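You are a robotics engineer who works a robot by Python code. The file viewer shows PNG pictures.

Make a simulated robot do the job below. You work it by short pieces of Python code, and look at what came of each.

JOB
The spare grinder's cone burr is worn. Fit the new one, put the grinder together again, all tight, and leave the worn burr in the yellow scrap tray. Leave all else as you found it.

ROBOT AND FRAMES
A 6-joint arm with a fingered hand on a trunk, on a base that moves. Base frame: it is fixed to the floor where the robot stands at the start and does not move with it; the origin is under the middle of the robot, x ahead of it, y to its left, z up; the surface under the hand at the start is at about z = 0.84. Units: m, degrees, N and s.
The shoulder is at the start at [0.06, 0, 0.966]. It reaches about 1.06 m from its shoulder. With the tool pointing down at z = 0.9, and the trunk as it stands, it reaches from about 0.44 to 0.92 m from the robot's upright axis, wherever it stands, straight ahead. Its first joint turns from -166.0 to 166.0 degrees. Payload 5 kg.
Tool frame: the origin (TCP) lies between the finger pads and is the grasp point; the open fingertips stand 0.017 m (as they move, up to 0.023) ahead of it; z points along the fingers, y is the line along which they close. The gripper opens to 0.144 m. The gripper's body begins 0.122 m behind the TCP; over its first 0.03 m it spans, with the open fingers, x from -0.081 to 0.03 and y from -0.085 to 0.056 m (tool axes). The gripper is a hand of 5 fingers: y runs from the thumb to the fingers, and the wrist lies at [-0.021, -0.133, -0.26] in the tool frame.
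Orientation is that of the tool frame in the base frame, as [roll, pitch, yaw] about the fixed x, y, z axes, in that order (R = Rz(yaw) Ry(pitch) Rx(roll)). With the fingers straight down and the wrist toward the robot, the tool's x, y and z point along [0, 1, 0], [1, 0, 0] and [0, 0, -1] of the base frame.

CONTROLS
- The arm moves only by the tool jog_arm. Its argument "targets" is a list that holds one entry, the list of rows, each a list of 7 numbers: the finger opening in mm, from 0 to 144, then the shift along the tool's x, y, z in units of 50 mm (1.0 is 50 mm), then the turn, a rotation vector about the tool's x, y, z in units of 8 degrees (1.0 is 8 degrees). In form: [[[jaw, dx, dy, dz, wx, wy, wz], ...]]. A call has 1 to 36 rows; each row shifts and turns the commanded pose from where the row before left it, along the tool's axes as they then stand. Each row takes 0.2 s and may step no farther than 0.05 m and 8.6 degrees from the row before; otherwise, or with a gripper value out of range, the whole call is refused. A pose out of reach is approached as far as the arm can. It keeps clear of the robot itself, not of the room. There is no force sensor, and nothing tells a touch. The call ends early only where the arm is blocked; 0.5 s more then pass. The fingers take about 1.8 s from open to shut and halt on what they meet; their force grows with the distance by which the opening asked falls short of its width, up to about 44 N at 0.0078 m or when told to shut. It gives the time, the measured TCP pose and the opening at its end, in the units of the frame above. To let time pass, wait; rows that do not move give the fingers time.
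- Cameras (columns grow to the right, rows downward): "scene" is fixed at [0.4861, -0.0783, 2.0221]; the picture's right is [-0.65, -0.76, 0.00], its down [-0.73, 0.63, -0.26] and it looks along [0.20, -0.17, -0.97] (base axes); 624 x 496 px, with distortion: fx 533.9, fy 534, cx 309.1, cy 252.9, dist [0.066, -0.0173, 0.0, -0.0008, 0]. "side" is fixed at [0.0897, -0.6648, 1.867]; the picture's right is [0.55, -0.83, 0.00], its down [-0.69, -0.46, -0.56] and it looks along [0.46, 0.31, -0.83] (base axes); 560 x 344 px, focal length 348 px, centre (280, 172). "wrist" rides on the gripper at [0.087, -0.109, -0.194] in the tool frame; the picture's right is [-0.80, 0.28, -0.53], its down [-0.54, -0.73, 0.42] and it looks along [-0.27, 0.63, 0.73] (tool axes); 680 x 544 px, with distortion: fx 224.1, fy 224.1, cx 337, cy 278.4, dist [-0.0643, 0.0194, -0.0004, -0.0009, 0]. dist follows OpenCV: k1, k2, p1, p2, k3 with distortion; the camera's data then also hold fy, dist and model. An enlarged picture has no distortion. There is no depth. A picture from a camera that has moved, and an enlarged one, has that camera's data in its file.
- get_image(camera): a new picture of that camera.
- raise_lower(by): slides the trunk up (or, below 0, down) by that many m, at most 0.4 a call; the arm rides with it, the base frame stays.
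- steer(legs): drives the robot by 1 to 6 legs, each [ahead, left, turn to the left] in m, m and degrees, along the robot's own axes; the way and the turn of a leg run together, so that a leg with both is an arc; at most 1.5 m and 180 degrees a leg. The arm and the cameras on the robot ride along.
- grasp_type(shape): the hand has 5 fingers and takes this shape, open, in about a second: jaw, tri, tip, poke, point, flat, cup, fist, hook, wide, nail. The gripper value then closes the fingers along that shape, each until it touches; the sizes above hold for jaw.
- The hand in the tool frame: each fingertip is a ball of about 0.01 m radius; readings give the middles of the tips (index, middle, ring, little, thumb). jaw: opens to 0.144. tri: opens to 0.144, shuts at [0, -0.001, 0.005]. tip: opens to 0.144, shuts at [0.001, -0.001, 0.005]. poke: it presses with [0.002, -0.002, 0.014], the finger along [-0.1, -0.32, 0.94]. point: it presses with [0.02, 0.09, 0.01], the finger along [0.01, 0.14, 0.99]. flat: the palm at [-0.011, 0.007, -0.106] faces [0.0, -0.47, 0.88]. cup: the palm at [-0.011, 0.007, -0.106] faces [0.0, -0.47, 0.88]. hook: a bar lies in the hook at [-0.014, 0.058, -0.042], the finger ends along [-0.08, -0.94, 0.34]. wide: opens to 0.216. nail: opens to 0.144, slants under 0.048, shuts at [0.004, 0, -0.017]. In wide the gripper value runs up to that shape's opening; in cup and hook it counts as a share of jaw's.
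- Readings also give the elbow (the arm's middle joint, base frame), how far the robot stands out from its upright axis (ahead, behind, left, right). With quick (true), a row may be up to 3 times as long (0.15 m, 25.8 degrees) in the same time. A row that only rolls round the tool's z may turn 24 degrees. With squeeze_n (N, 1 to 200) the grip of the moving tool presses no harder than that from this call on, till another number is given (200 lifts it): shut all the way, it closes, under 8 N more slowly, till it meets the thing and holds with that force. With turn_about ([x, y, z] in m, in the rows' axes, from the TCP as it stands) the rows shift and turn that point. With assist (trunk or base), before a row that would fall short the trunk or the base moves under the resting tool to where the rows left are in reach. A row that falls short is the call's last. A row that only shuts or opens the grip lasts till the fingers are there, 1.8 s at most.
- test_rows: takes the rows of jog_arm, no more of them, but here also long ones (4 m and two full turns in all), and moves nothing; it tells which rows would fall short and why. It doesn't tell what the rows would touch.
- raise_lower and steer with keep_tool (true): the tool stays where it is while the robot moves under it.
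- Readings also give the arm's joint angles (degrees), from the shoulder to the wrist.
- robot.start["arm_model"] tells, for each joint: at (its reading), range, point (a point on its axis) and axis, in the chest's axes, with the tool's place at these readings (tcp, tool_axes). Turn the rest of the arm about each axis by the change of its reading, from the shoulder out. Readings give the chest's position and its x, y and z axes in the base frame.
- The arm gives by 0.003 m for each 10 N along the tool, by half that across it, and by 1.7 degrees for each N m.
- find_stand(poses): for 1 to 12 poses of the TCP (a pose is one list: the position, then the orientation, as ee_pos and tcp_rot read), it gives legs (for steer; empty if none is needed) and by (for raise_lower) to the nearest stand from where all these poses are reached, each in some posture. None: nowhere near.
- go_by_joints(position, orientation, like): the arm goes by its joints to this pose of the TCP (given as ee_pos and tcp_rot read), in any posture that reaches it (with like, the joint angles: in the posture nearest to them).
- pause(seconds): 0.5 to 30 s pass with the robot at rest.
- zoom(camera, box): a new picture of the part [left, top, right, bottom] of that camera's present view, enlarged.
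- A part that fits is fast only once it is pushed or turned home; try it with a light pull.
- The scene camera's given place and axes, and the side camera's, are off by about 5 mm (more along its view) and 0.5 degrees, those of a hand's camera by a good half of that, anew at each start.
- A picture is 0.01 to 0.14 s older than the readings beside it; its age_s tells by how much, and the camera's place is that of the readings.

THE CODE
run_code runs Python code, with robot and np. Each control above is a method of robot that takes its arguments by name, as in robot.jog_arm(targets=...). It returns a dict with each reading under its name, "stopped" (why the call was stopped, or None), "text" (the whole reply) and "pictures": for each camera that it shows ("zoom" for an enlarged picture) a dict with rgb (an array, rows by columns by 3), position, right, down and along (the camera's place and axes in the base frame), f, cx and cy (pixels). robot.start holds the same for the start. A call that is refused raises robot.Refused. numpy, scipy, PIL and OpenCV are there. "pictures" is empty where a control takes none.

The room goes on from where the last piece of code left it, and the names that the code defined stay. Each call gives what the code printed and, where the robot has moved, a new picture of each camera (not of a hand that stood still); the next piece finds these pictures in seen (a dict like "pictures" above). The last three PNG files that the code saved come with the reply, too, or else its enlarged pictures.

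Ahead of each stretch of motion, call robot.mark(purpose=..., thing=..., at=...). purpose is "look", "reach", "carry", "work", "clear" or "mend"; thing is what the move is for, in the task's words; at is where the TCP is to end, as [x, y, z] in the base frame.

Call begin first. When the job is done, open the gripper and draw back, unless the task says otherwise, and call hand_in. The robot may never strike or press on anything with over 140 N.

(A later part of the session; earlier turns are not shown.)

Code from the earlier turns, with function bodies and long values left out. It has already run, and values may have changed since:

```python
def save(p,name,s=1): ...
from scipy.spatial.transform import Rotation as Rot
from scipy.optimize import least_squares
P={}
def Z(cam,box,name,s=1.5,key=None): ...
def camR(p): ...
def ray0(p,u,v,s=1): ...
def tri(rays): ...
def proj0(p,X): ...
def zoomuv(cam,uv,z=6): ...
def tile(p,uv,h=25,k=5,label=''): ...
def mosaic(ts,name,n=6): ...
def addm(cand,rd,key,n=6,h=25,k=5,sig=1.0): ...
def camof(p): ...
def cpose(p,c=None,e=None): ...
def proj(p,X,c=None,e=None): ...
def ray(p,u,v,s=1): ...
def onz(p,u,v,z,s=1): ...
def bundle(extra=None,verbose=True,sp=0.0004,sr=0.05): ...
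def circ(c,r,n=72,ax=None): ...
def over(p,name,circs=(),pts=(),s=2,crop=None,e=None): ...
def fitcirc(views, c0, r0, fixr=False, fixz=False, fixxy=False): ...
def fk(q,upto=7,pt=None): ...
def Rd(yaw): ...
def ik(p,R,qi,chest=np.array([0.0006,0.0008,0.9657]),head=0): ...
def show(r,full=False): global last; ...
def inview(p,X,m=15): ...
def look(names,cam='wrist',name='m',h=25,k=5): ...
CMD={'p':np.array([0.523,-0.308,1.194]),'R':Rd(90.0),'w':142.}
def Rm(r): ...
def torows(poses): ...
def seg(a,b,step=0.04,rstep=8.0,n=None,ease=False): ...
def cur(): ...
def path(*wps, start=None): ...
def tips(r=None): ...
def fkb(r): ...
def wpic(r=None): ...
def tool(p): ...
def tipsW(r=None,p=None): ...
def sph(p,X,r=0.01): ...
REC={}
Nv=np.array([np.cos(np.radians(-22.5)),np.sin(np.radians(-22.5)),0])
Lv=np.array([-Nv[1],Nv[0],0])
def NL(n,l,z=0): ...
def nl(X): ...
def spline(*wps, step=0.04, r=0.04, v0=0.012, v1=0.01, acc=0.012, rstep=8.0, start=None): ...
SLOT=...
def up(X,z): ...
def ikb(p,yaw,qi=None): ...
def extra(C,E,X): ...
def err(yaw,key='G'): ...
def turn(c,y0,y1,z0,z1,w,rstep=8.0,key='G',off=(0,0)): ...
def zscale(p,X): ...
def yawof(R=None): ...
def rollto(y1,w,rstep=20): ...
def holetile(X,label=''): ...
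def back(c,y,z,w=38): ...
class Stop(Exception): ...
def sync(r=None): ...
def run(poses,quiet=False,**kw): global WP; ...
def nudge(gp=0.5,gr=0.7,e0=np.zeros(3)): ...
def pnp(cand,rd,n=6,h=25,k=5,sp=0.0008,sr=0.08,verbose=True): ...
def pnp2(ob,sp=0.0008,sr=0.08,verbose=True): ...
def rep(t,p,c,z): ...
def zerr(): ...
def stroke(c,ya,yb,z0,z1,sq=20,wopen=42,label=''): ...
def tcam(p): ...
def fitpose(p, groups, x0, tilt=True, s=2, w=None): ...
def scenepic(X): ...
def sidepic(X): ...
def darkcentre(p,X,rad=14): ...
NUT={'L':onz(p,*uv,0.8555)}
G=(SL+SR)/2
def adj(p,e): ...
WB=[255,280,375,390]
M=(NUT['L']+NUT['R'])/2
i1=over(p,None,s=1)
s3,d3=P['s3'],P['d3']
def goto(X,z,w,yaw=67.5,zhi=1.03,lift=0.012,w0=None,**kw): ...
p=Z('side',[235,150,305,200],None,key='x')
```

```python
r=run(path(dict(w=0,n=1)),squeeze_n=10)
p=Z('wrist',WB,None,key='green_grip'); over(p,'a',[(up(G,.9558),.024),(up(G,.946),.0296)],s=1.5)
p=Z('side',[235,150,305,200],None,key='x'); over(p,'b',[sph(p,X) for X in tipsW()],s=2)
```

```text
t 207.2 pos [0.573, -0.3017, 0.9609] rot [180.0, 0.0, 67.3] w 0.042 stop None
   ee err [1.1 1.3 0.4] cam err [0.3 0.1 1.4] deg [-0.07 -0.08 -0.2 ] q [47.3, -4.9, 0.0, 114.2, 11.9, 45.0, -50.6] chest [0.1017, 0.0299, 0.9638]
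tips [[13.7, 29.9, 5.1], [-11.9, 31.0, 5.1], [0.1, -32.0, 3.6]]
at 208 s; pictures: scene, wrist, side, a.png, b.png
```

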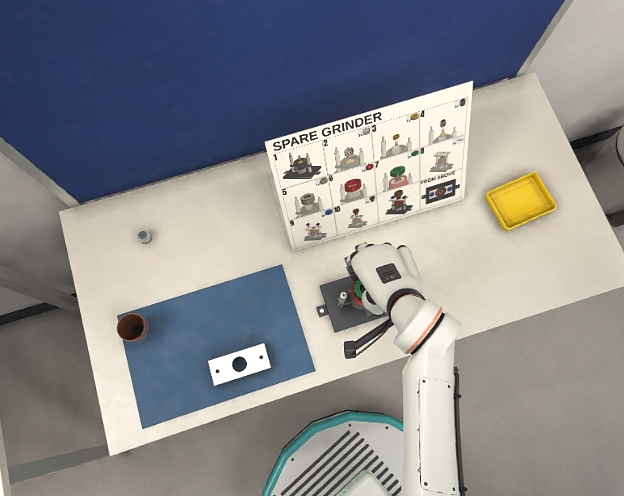

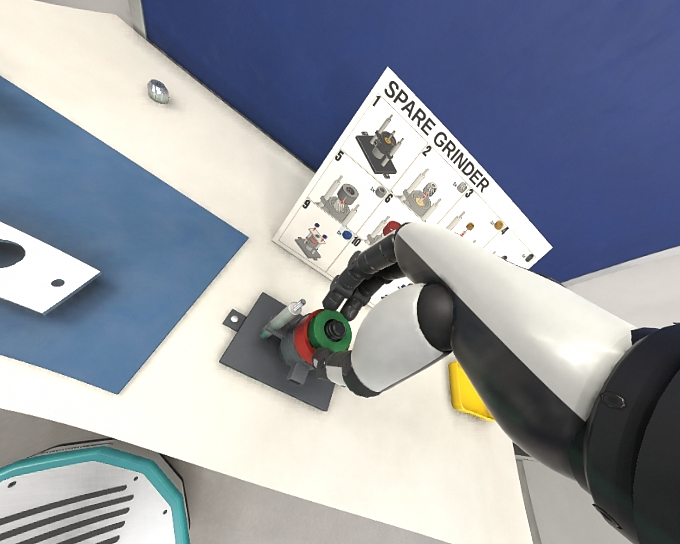

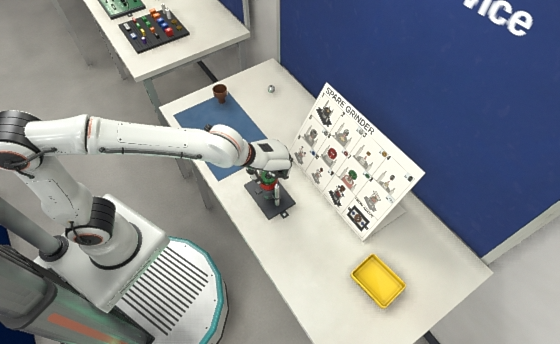

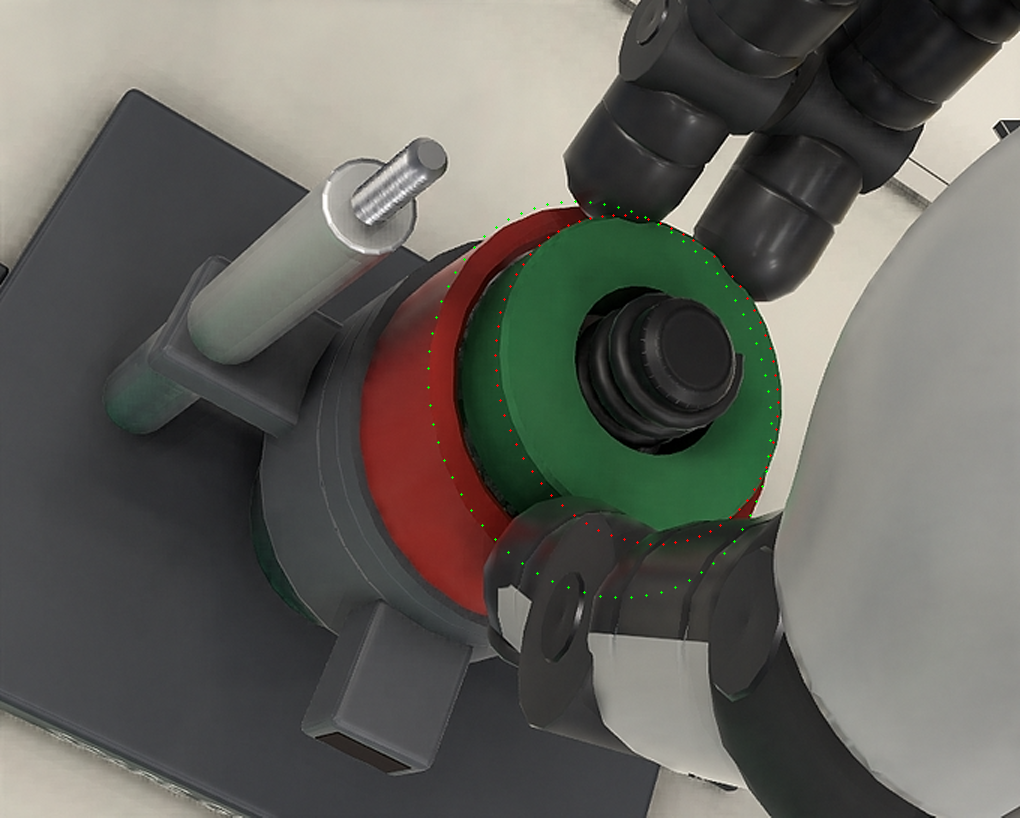

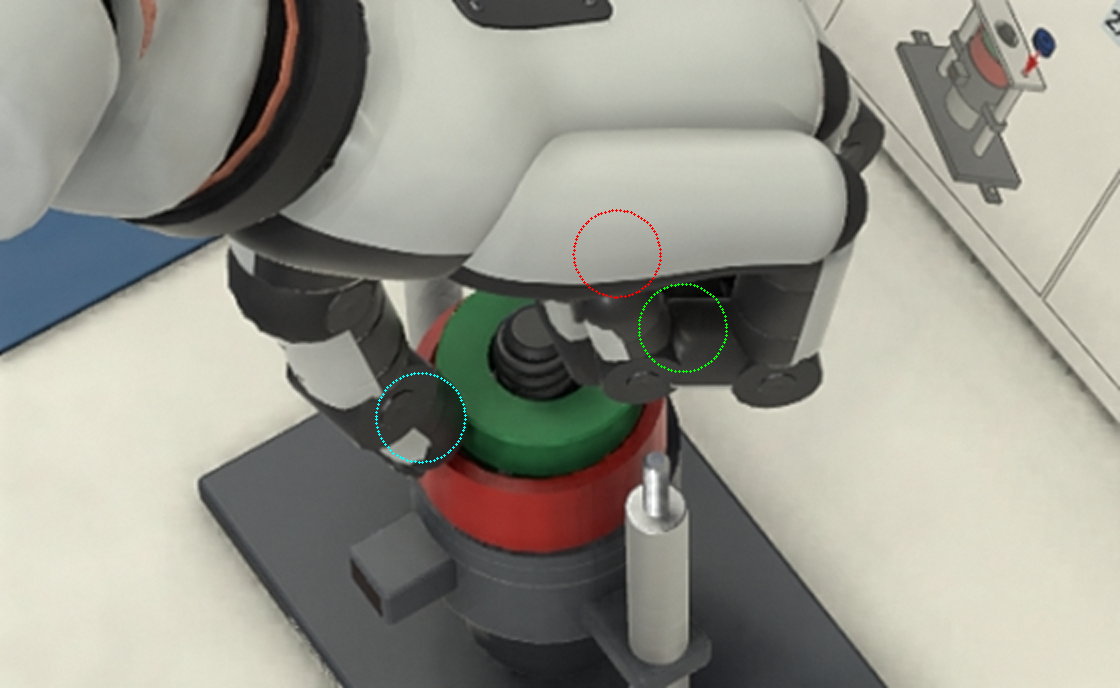

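```python
REC['green']={'grip':cur(),'pic':P['green_grip']}
robot.mark(purpose='carry',thing='green ring (out of the collar)',at=list(up(G,0.992)))
r=run(path(dict(p=up(G,0.9665),step=0.003),dict(p=up(G,0.992),step=0.007)))
p=Z('wrist',WB,'a',2,key='green_up'); p=Z('side',[235,145,305,195],'b',2,key='x')
```

```text
t 209.1 pos [0.5728, -0.3029, 0.9938] rot [180.0, 0.0, 67.3] w 0.0403 stop None
   ee err [0.9 0.1 1.8] cam err [1.1 0.5 0. ] deg [-0.07 -0.13 -0.05] q [47.3, -5.8, 0.0, 110.9, 8.7, 49.6, -49.5] chest [0.1017, 0.0299, 0.9639]
tips [[12.6, 28.7, 5.6], [-11.7, 30.9, 6.5], [0.1, -32.0, 3.6]]
at 209 s; pictures: scene, wrist, side, a.png, b.png
```

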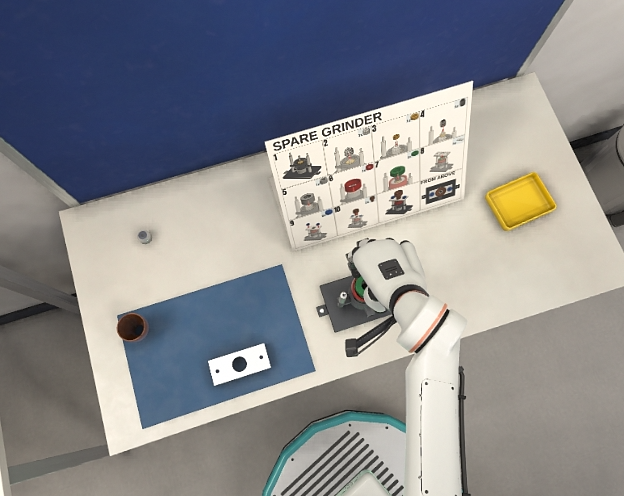

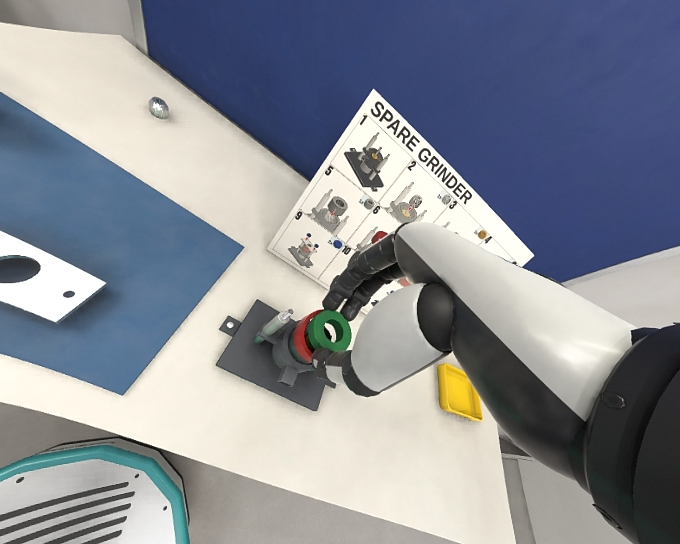

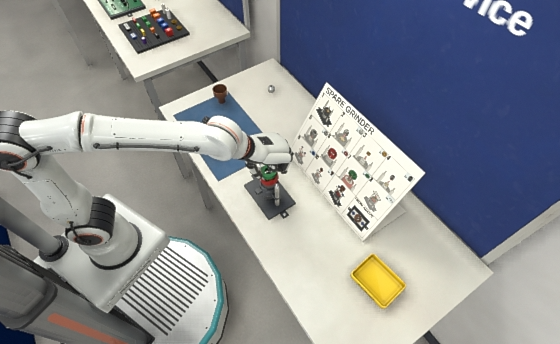

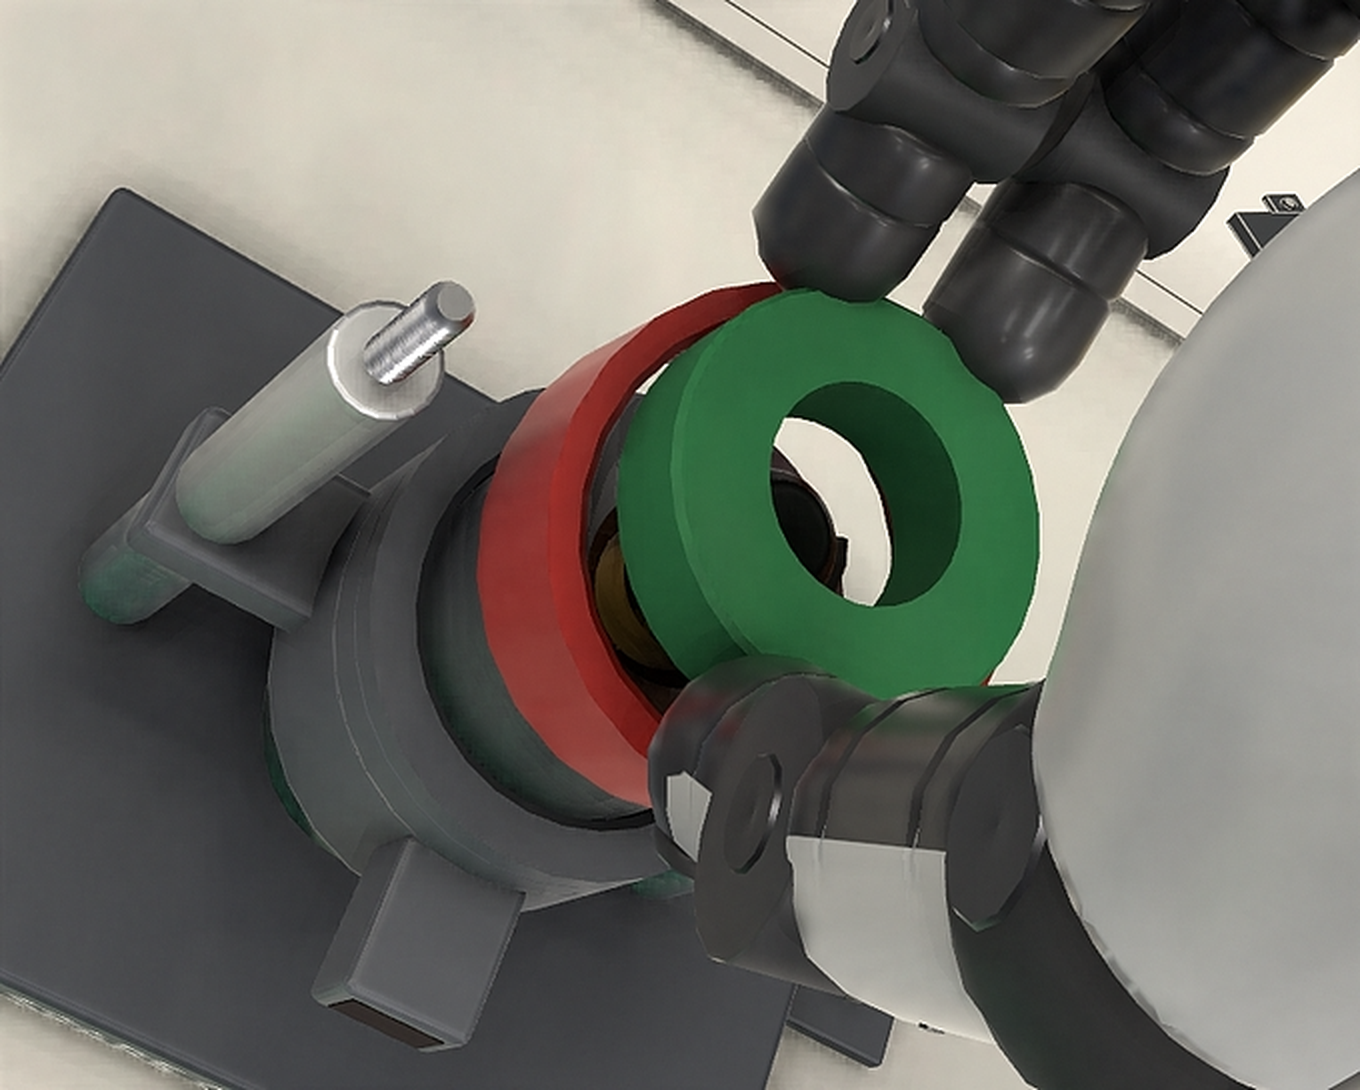

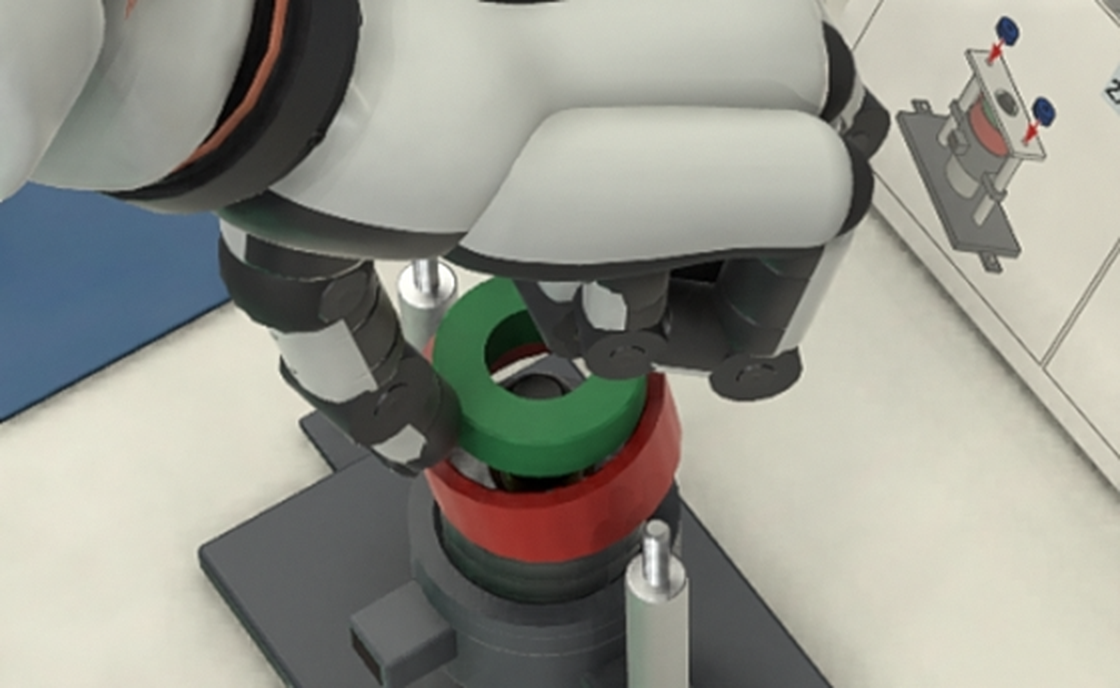

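```python
def fitpose2(views,x0,w=None,tilt=0.5):
    def un(x): return x[:3],Rot.from_rotvec([x[3],x[4],0]).as_matrix()
    def f(x):
        c,R=un(x); o=[]
        for p,s,groups in views:
          for rad,dz,pts in groups:
            for u,v in pts:
                a,d=ray(p,u,v,s); a=R.T@(a-c); d=R.T@d; q=a+d*(dz-a[2])/d[2]
                o+= [np.hypot(q[0],q[1])-rad] if rad>0 else [q[0],q[1]]
        return np.r_[np.array(o)*1e4,x[3:]/tilt,(x[:3]-x0[:3])/(np.array(w) if w is not None else 0.02)]
    r=least_squares(f,np.r_[x0,0,0],x_scale=1e-3); c,R=un(r.x); return c,R,np.abs(r.fun[:-5]).max()/10
def pr(c,R,e,ref=None):
    ref=G if ref is None else ref
    print('centre',c,'n,l rel mm',((nl(c)-nl(ref))[:2]*1000).round(1),'axis lean n,l deg',np.degrees(nl(R[:,2])[:2]).round(1),'res',round(e,2))
pw=P['green_up']; e_,_,_=pnp2([('studL',pw,(np.array([452,302])+.5)/2-.5)],verbose=False); pw=adj(pw,e_)
for H in [0.020,0.022,0.024]:
  c,R,e=fitpose2([(pw,2,[(.0296,0,[(775,283),(680,310),(610,365),(565,450),(547,530),(555,610),(590,695),(645,750)]),(.0296,-H,[(478,560),(490,640),(540,730),(590,780),(648,805)])]),
   (P['x'],2,[(.0296,0,[(430,470),(480,500),(530,507),(590,495),(640,465),(672,410)]),(.0296,-H,[(490,552),(540,562),(600,550),(660,500)])])],np.array([G[0],G[1],.975])); pr(c,R,e)
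RC=(c,R)
c2,R2,e=fitpose2([(pw,2,[(.0123,0,[(850,381),(770,470),(870,605),(962,510),(800,400),(940,580)]),(.024,0,[(1039,520),(1020,625),(990,395)])]),(P['x'],2,[(.0123,0,[(485,360),(530,400),(570,390),(500,322)])])],np.array([G[0],G[1],.988])); pr(c2,R2,e)
over(pw,'a',[(c,.0296,R),(c-0.024*R[:,2],.0296,R),(up(G,.944),.024)],s=1.5); over(P['x'],'b',[(c,.0296,R),(c-0.024*R[:,2],.0296,R),(up(G,.944),.024)],s=2)
p=Z('scene',[320,245,415,325],'c',2,key='y')
```

```text
centre [ 0.5715 -0.3041  0.9686] n,l rel mm [ 0.  -1.2] axis lean n,l deg [-4.1  3.7] res 1.19
centre [ 0.5714 -0.3039  0.9696] n,l rel mm [-0.1 -1.1] axis lean n,l deg [-5.7  2.5] res 0.84
centre [ 0.5713 -0.3038  0.9706] n,l rel mm [-0.3 -1. ] axis lean n,l deg [-7.4  1.3] res 1.14
centre [ 0.5722 -0.3037  0.986 ] n,l rel mm [ 0.6 -0.6] axis lean n,l deg [ 3.6 -1.7] res 0.78
at 209 s; pictures: a.png, b.png, c.png
```

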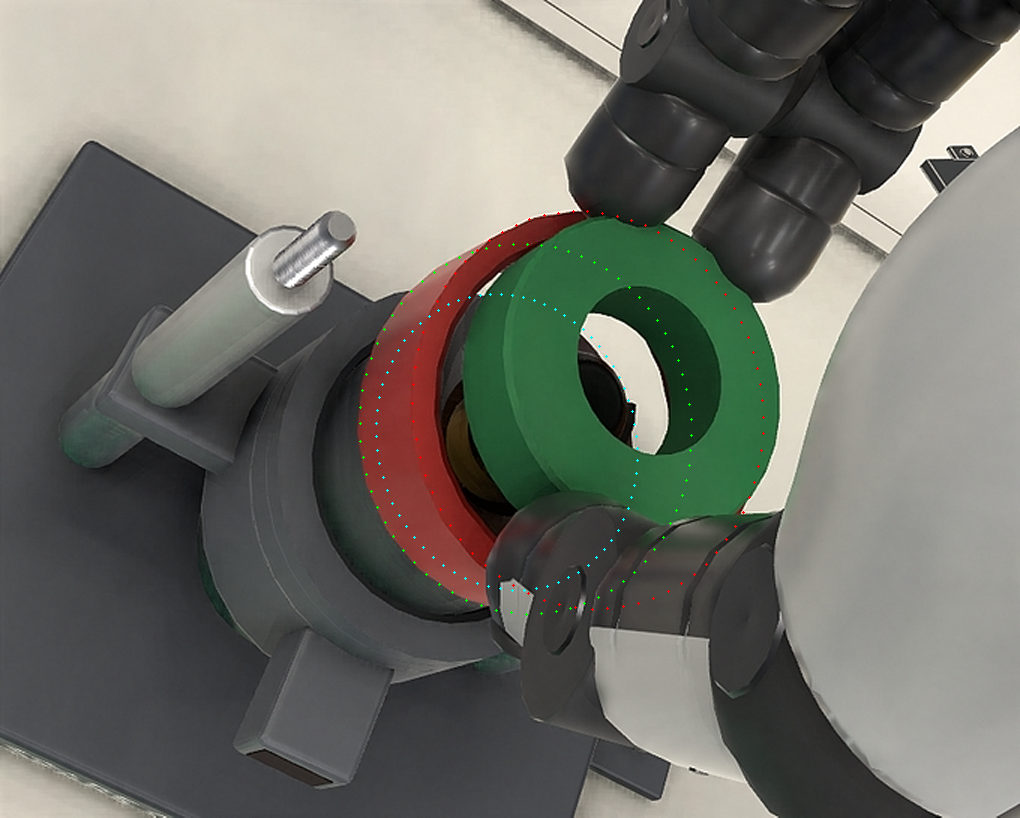

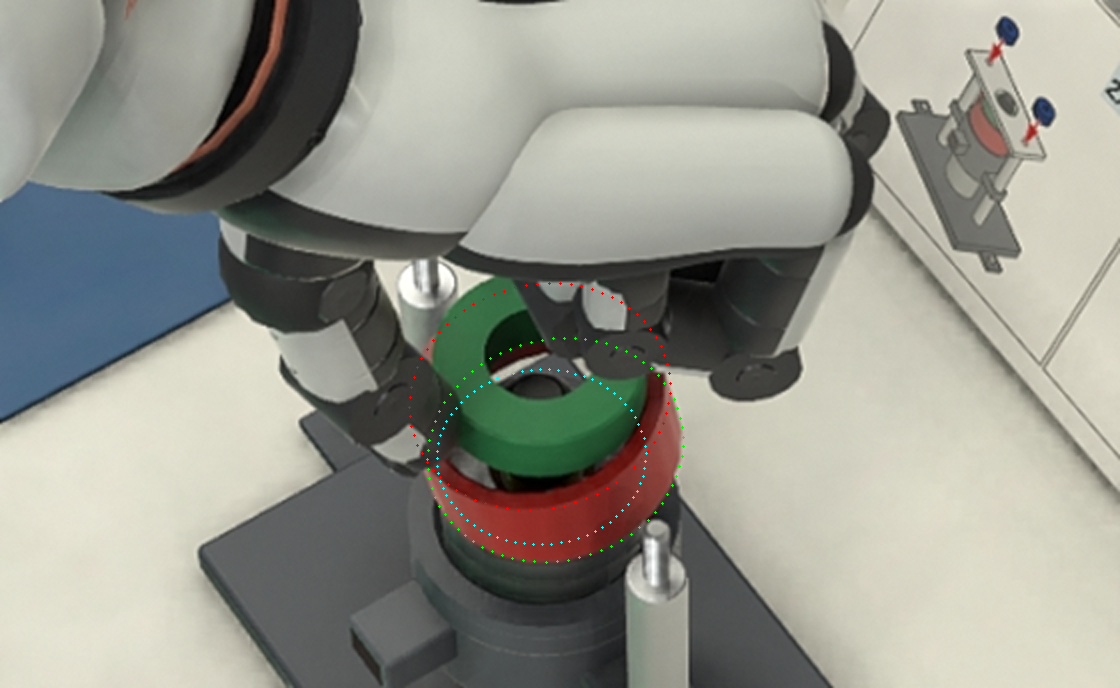

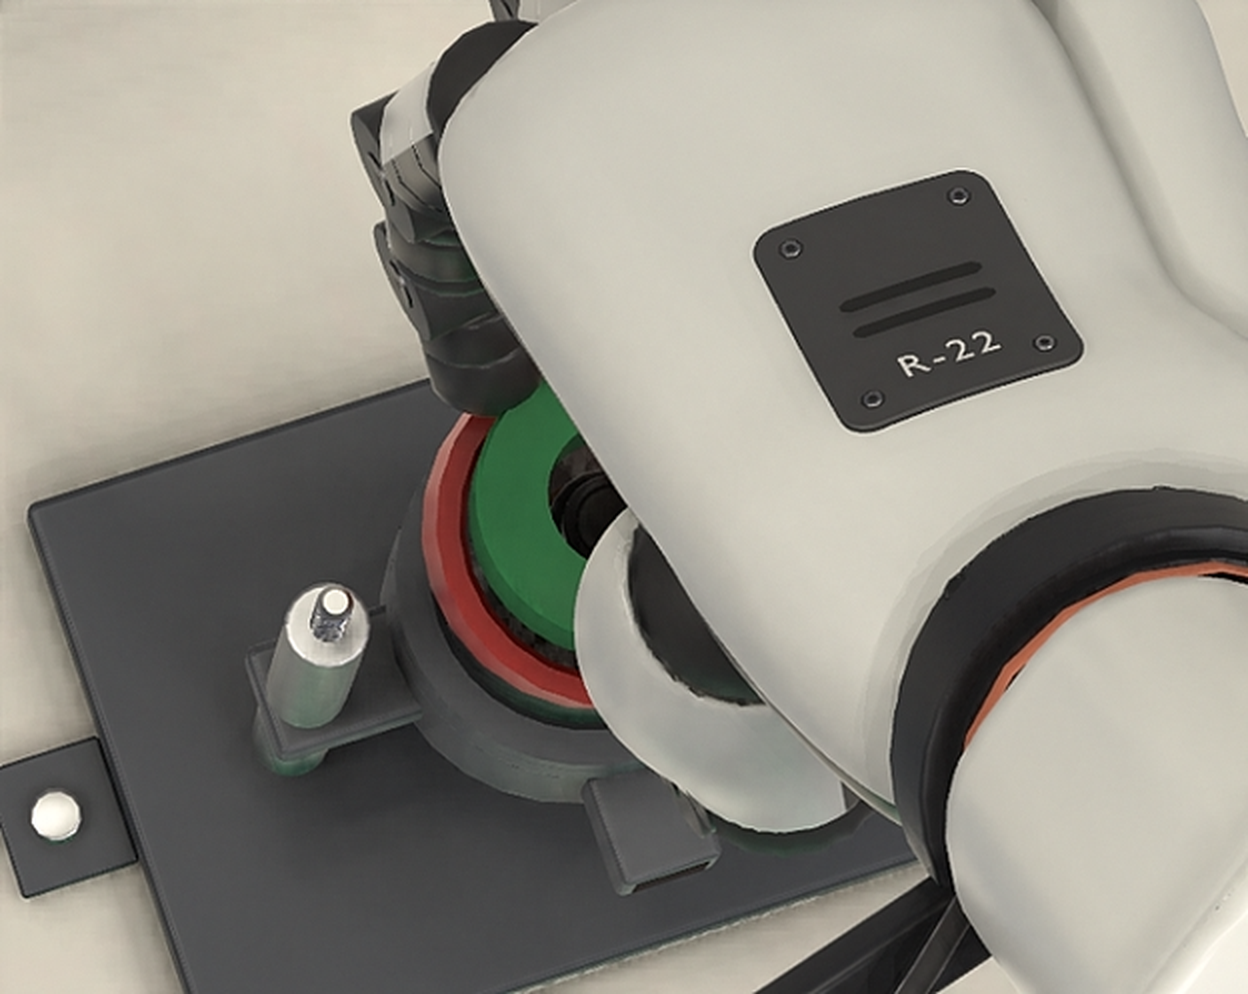

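```python
r=run(path(dict(p=up(G,1.000),step=0.002)))
p=Z('wrist',WB,'a',2,key='green_up2'); p=Z('side',[235,145,305,195],'b',2,key='x')
```

```text
t 210.2 pos [0.5726, -0.3031, 1.0012] rot [180.0, 0.0, 67.3] w 0.0403 stop None
   ee err [ 0.7 -0.1  1.2] cam err [0.3 1.2 0.1] deg [-0.06 -0.15 -0.22] q [47.3, -6.1, 0.0, 110.0, 7.9, 50.9, -49.1] chest [0.1017, 0.0299, 0.9639]
tips [[12.6, 28.7, 5.6], [-11.7, 30.9, 6.5], [0.1, -32.0, 3.6]]
at 210 s; pictures: scene, wrist, side, a.png, b.png
```

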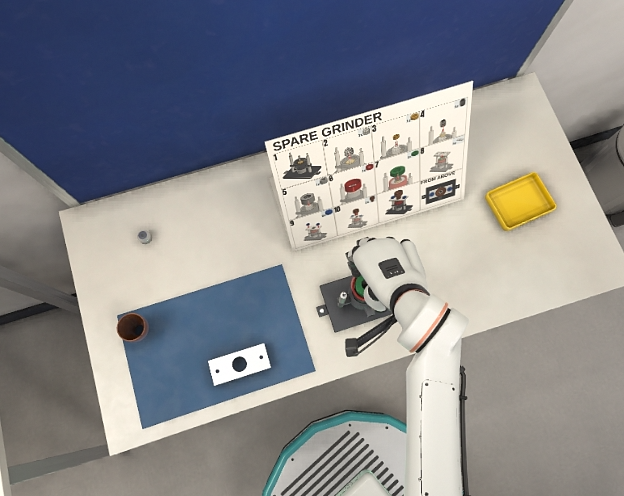

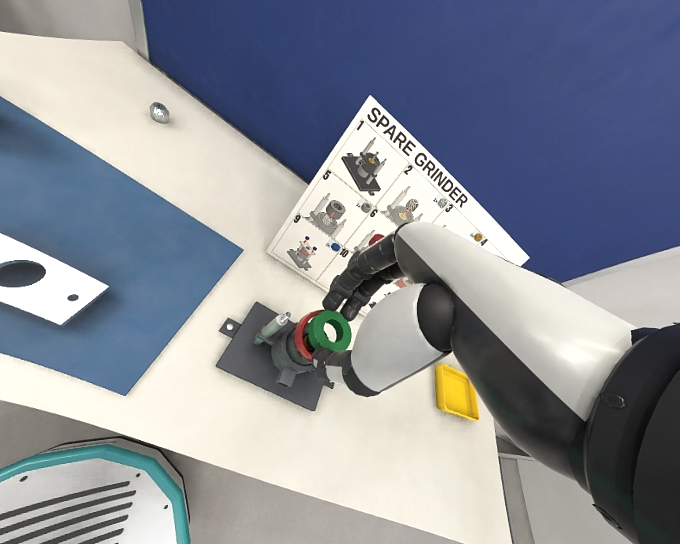

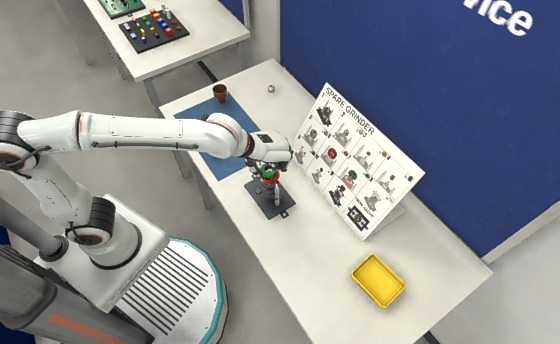

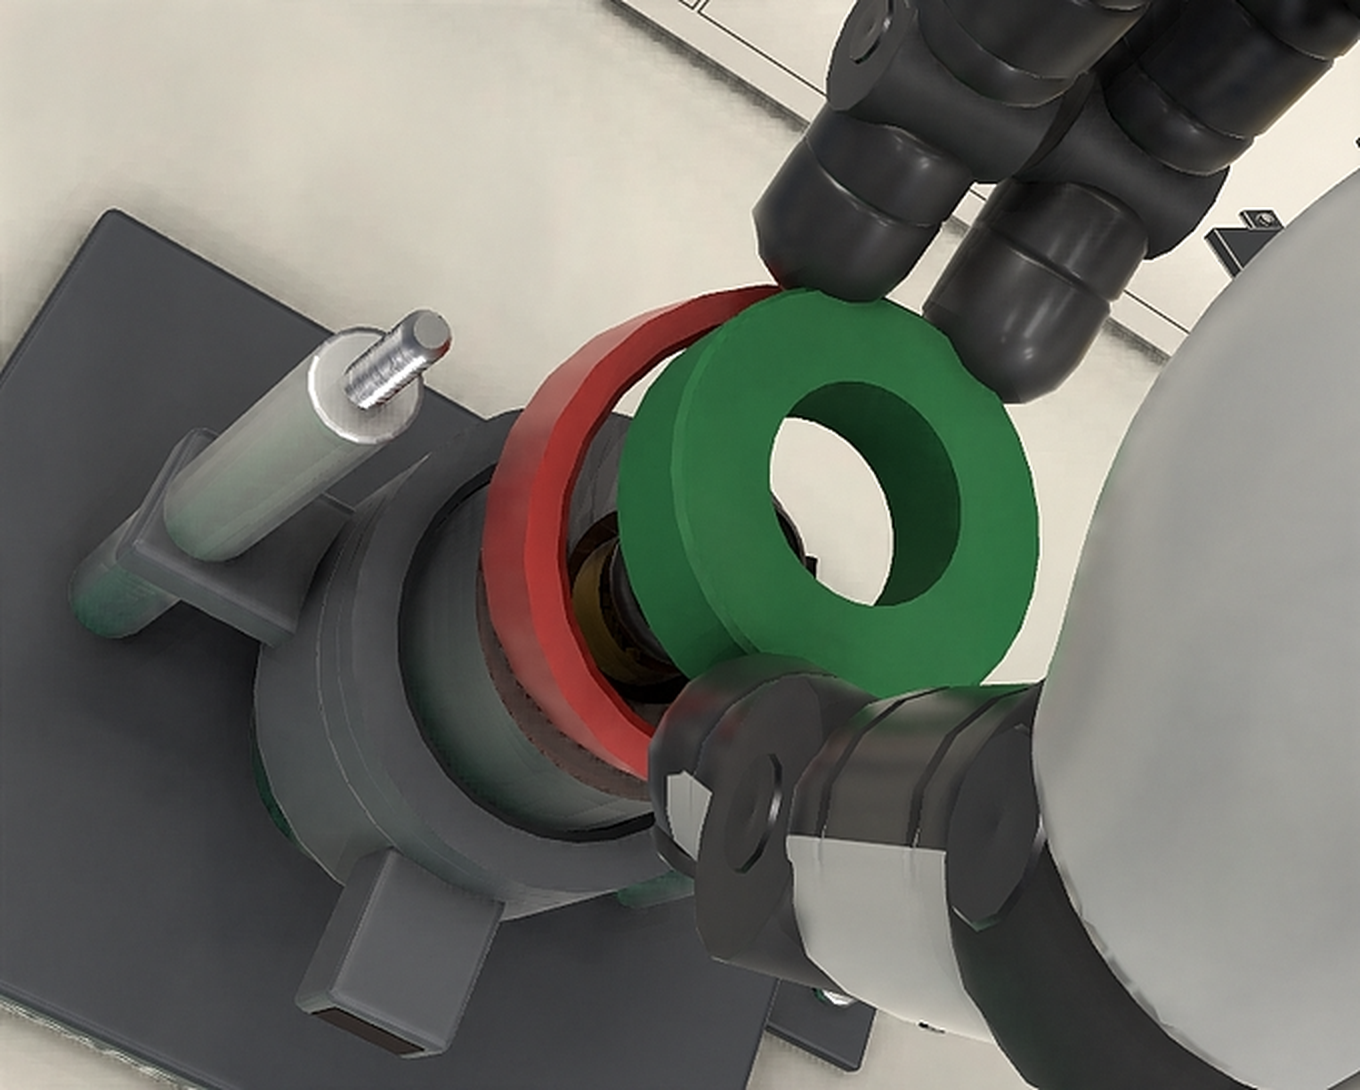

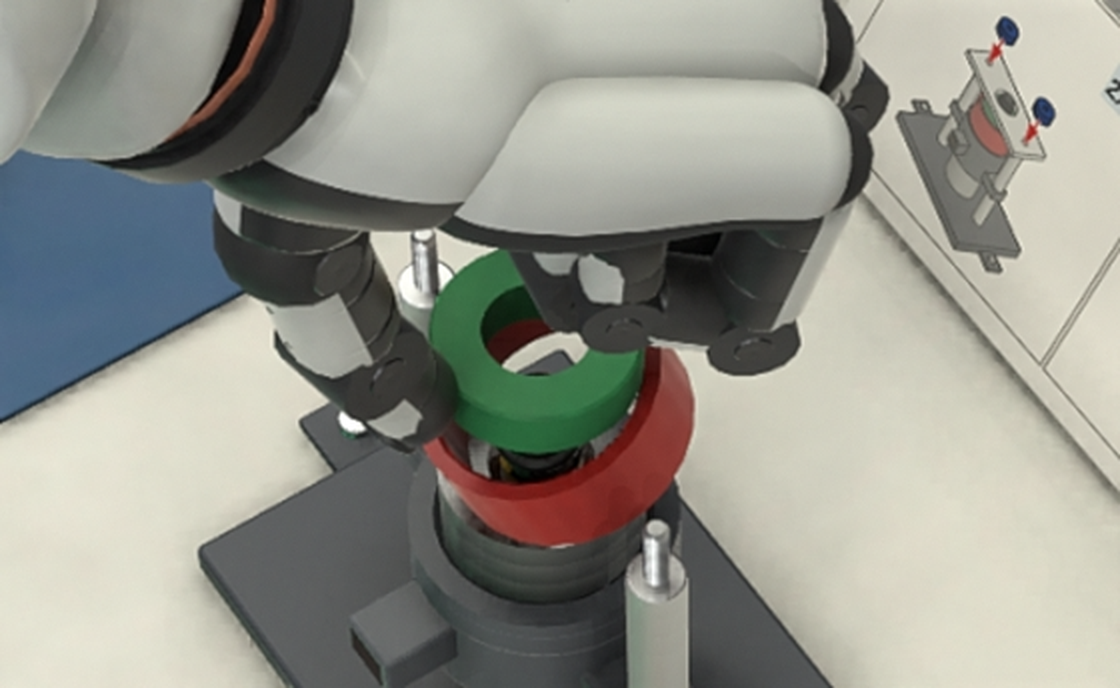

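```python
robot.mark(purpose='mend',thing='red collar (back onto its seat)',at=list(up(G,0.961)))
r=run(path(dict(p=up(G-0.001*Nv,0.9875),step=0.0025)))
p=Z('wrist',WB,'a',1.5,key='x'); p=Z('side',[235,145,305,195],'b',2,key='x')
```

```text
t 211.9 pos [0.5712, -0.3021, 0.9871] rot [180.0, -0.1, 67.3] w 0.0403 stop None
   ee err [ 0.2  0.5 -0.4] cam err [ 0.2 -0.1 -1.2] deg [ 0.02 -0.08 -0.14] q [47.4, -5.9, 0.0, 111.6, 9.3, 49.0, -49.8] chest [0.1017, 0.0299, 0.9638]
tips [[12.6, 28.7, 5.6], [-11.7, 30.9, 6.5], [0.1, -32.0, 3.6]]
at 212 s; pictures: scene, wrist, side, a.png, b.png
```

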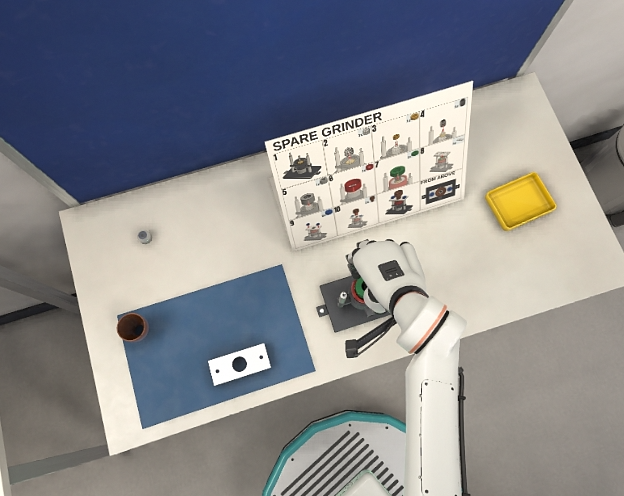

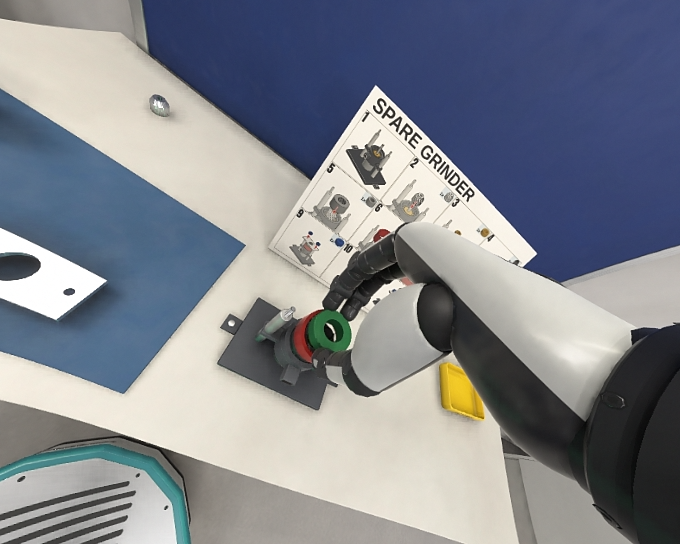

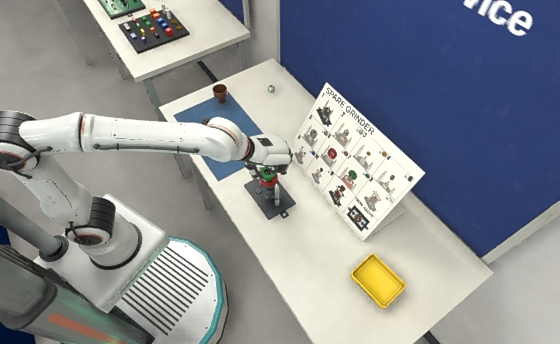

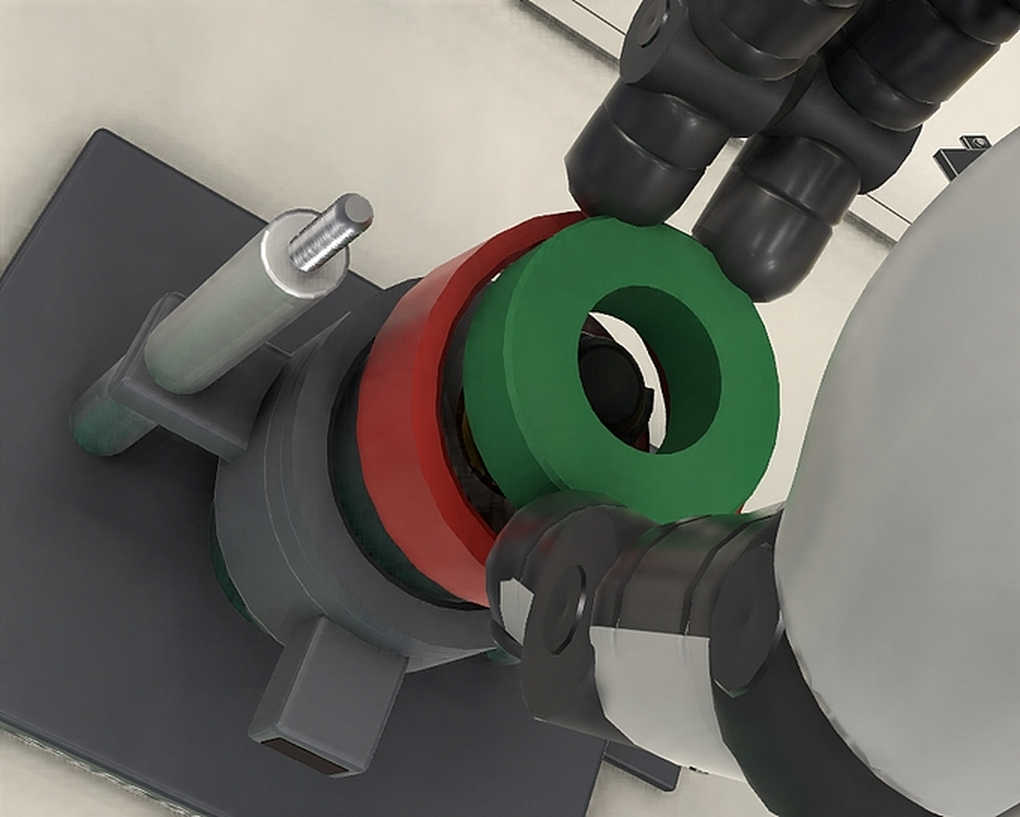

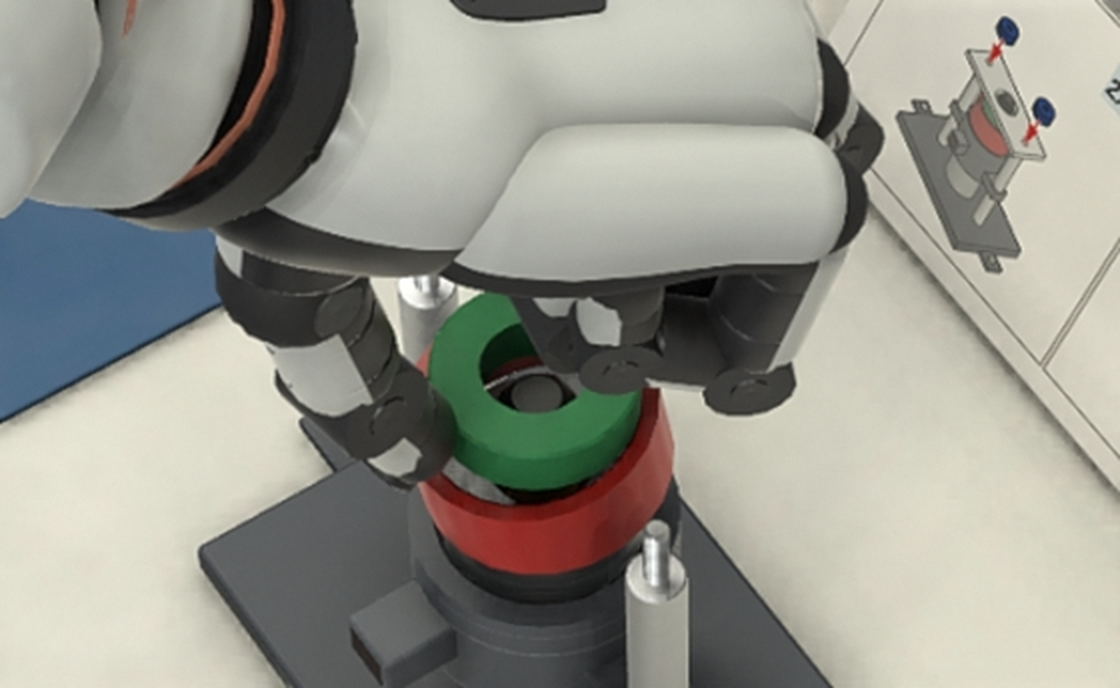

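```python
r=run(path(dict(p=up(G-0.0003*Nv,0.978),step=0.0025)))
p=Z('side',[235,145,305,195],'b',1.5,key='x')
if zerr()<0.0022:
    r=run(path(dict(p=up(G,0.9625),step=0.003)))
p=Z('wrist',WB,'a',1.5,key='x'); p=Z('side',[235,145,305,195],'c',1.5,key='x')
```

```text
t 213.2 pos [0.5727, -0.3032, 0.9789] rot [180.0, -0.1, 67.3] w 0.0396 stop None
   ee err [ 1.  -0.4  0.9] cam err [1.5 0.2 0.1] deg [-0.   -0.05 -0.09] q [47.3, -5.3, 0.0, 112.3, 10.1, 47.5, -49.9] chest [0.1017, 0.0299, 0.9639]
tips [[12.6, 28.7, 5.6], [-11.7, 30.9, 6.5], [0.1, -32.0, 3.6]]
t 214.7 pos [0.5722, -0.3025, 0.9621] rot [180.0, 0.0, 67.3] w 0.0394 stop None
   ee err [ 0.3  0.5 -0.4] cam err [-0.2  1.  -0.4] deg [ 0.01 -0.09 -0.16] q [47.3, -4.9, 0.0, 114.1, 11.9, 45.1, -50.6] chest [0.1017, 0.0299, 0.9639]
tips [[12.6, 28.7, 5.6], [-11.7, 30.9, 6.5], [1.8, -31.8, 4.6]]
at 215 s; pictures: scene, wrist, side, b.png, a.png, c.png
```

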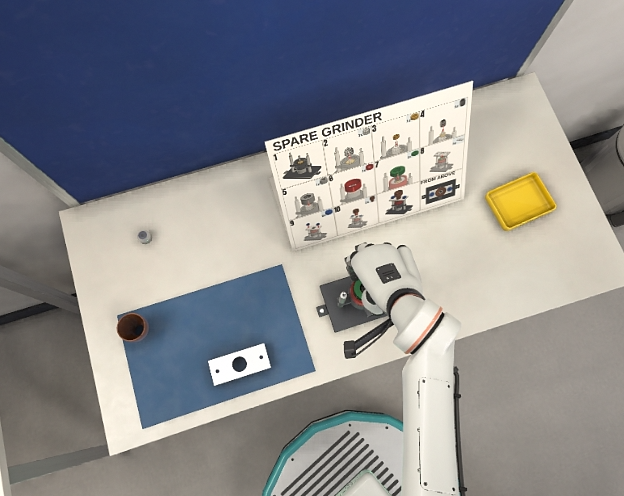

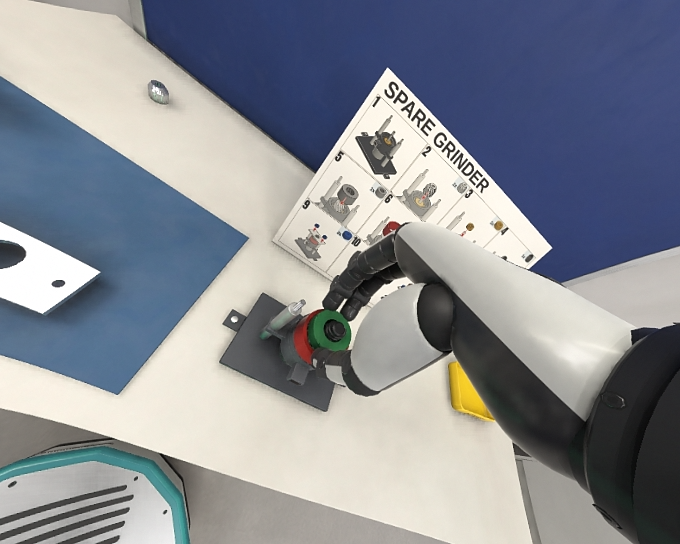

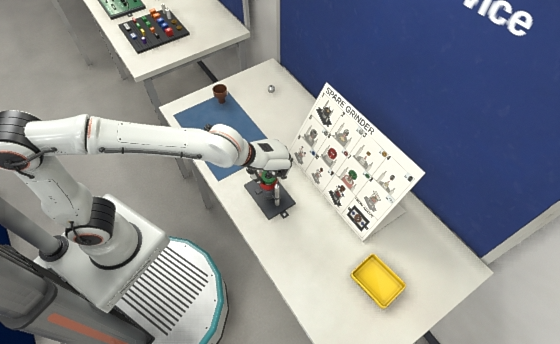

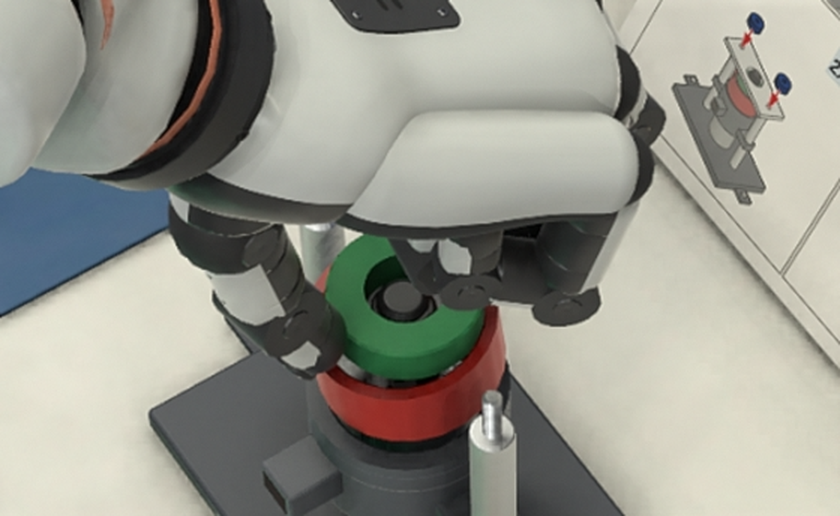

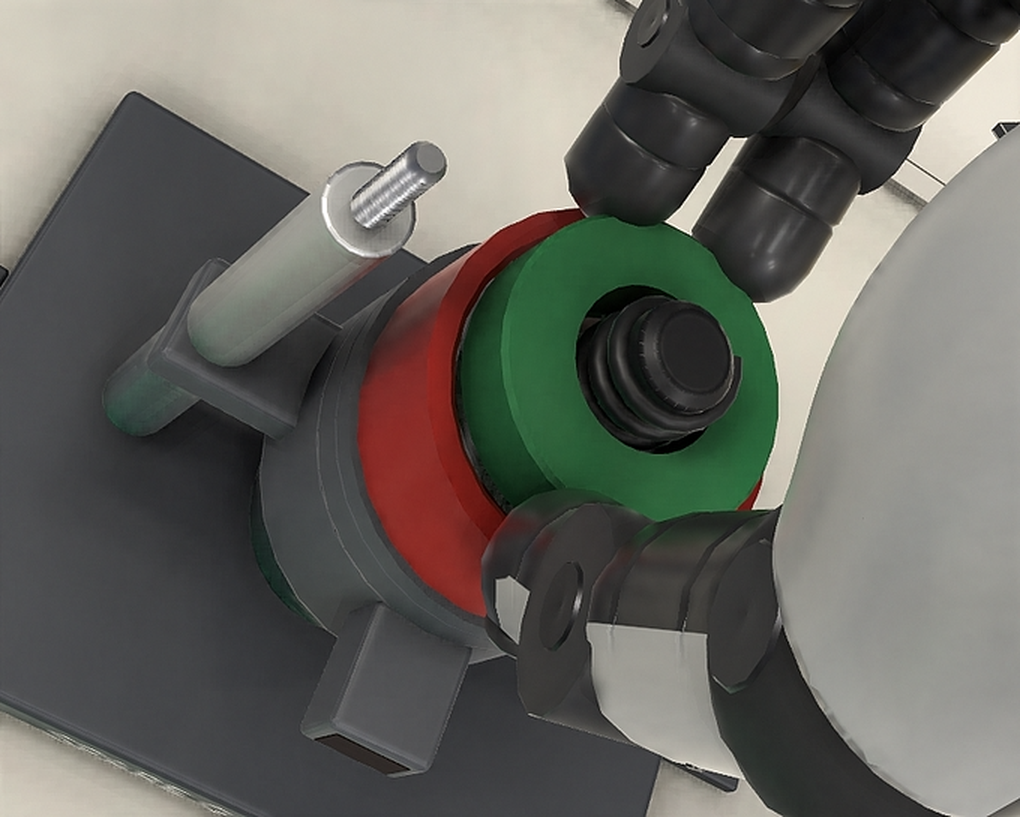

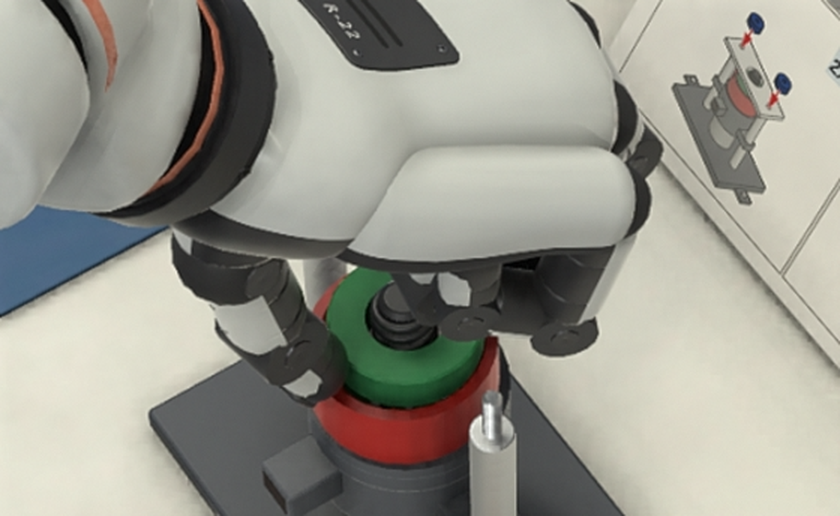

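```python
robot.mark(purpose='reach',thing='red collar',at=list(up(G,0.9445)))
r=run(path(dict(p=up(G,0.961),n=1),dict(w=50,n=1),dict(w=74,n=1),dict(p=up(G-0.0005*Lv,0.9445),step=0.006)))
r=run(path(dict(w=0,n=1)),squeeze_n=12)
p=Z('wrist',WB,None,key='red_grip'); over(p,'a',[(up(G,.9558),.024),(up(G,.946),.0296)],s=1.5)
REC['red']={'grip':cur(),'pic':p}
robot.mark(purpose='carry',thing='red collar (off the ring burr)',at=list(up(G,0.972)))
r=run(path(dict(p=up(CMD['p'],0.972),step=0.004)))
p=Z('wrist',WB,'b',1.5,key='x'); p=Z('side',[235,145,305,195],'c',1.5,key='x')
```

```text
t 217.7 pos [0.5716, -0.3018, 0.9441] rot [180.0, -0.1, 67.3] w 0.0735 stop None
   ee err [-0.1  1.6 -0.4] cam err [ 0.4  1.5 -1.8] deg [ 0.08 -0.04 -0.14] q [47.3, -4.1, 0.0, 116.0, 14.1, 42.3, -51.6] chest [0.1018, 0.0299, 0.9639]
tips [[12.0, 47.7, 6.4], [-11.7, 47.3, 5.9], [0.0, -47.6, 4.7]]
t 219.4 pos [0.5715, -0.3019, 0.9444] rot [180.0, 0.0, 67.3] w 0.0509 stop None
   ee err [-0.2  1.5 -0.1] cam err [ 0.4  1.4 -1.6] deg [ 0.03 -0.08 -0.14] q [47.3, -4.2, 0.0, 116.0, 14.1, 42.3, -51.6] chest [0.1017, 0.0299, 0.9639]
tips [[12.2, 33.9, 6.2], [-11.6, 35.0, 4.9], [0.9, -38.9, 3.3]]
t 221.2 pos [0.572, -0.3038, 0.9717] rot [180.0, 0.0, 67.3] w 0.0507 stop None
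   ee err [ 0.3 -0.4 -0.3] cam err [ 0.5  0.2 -0.9] deg [ 0.02 -0.06 -0.17] q [47.5, -5.2, 0.0, 113.1, 11.0, 46.5, -50.4] chest [0.1017, 0.0299, 0.9639]
tips [[12.2, 33.9, 6.2], [-11.6, 35.0, 4.9], [0.9, -38.9, 3.3]]
at 221 s; pictures: scene, wrist, side, a.png, b.png, c.png
```

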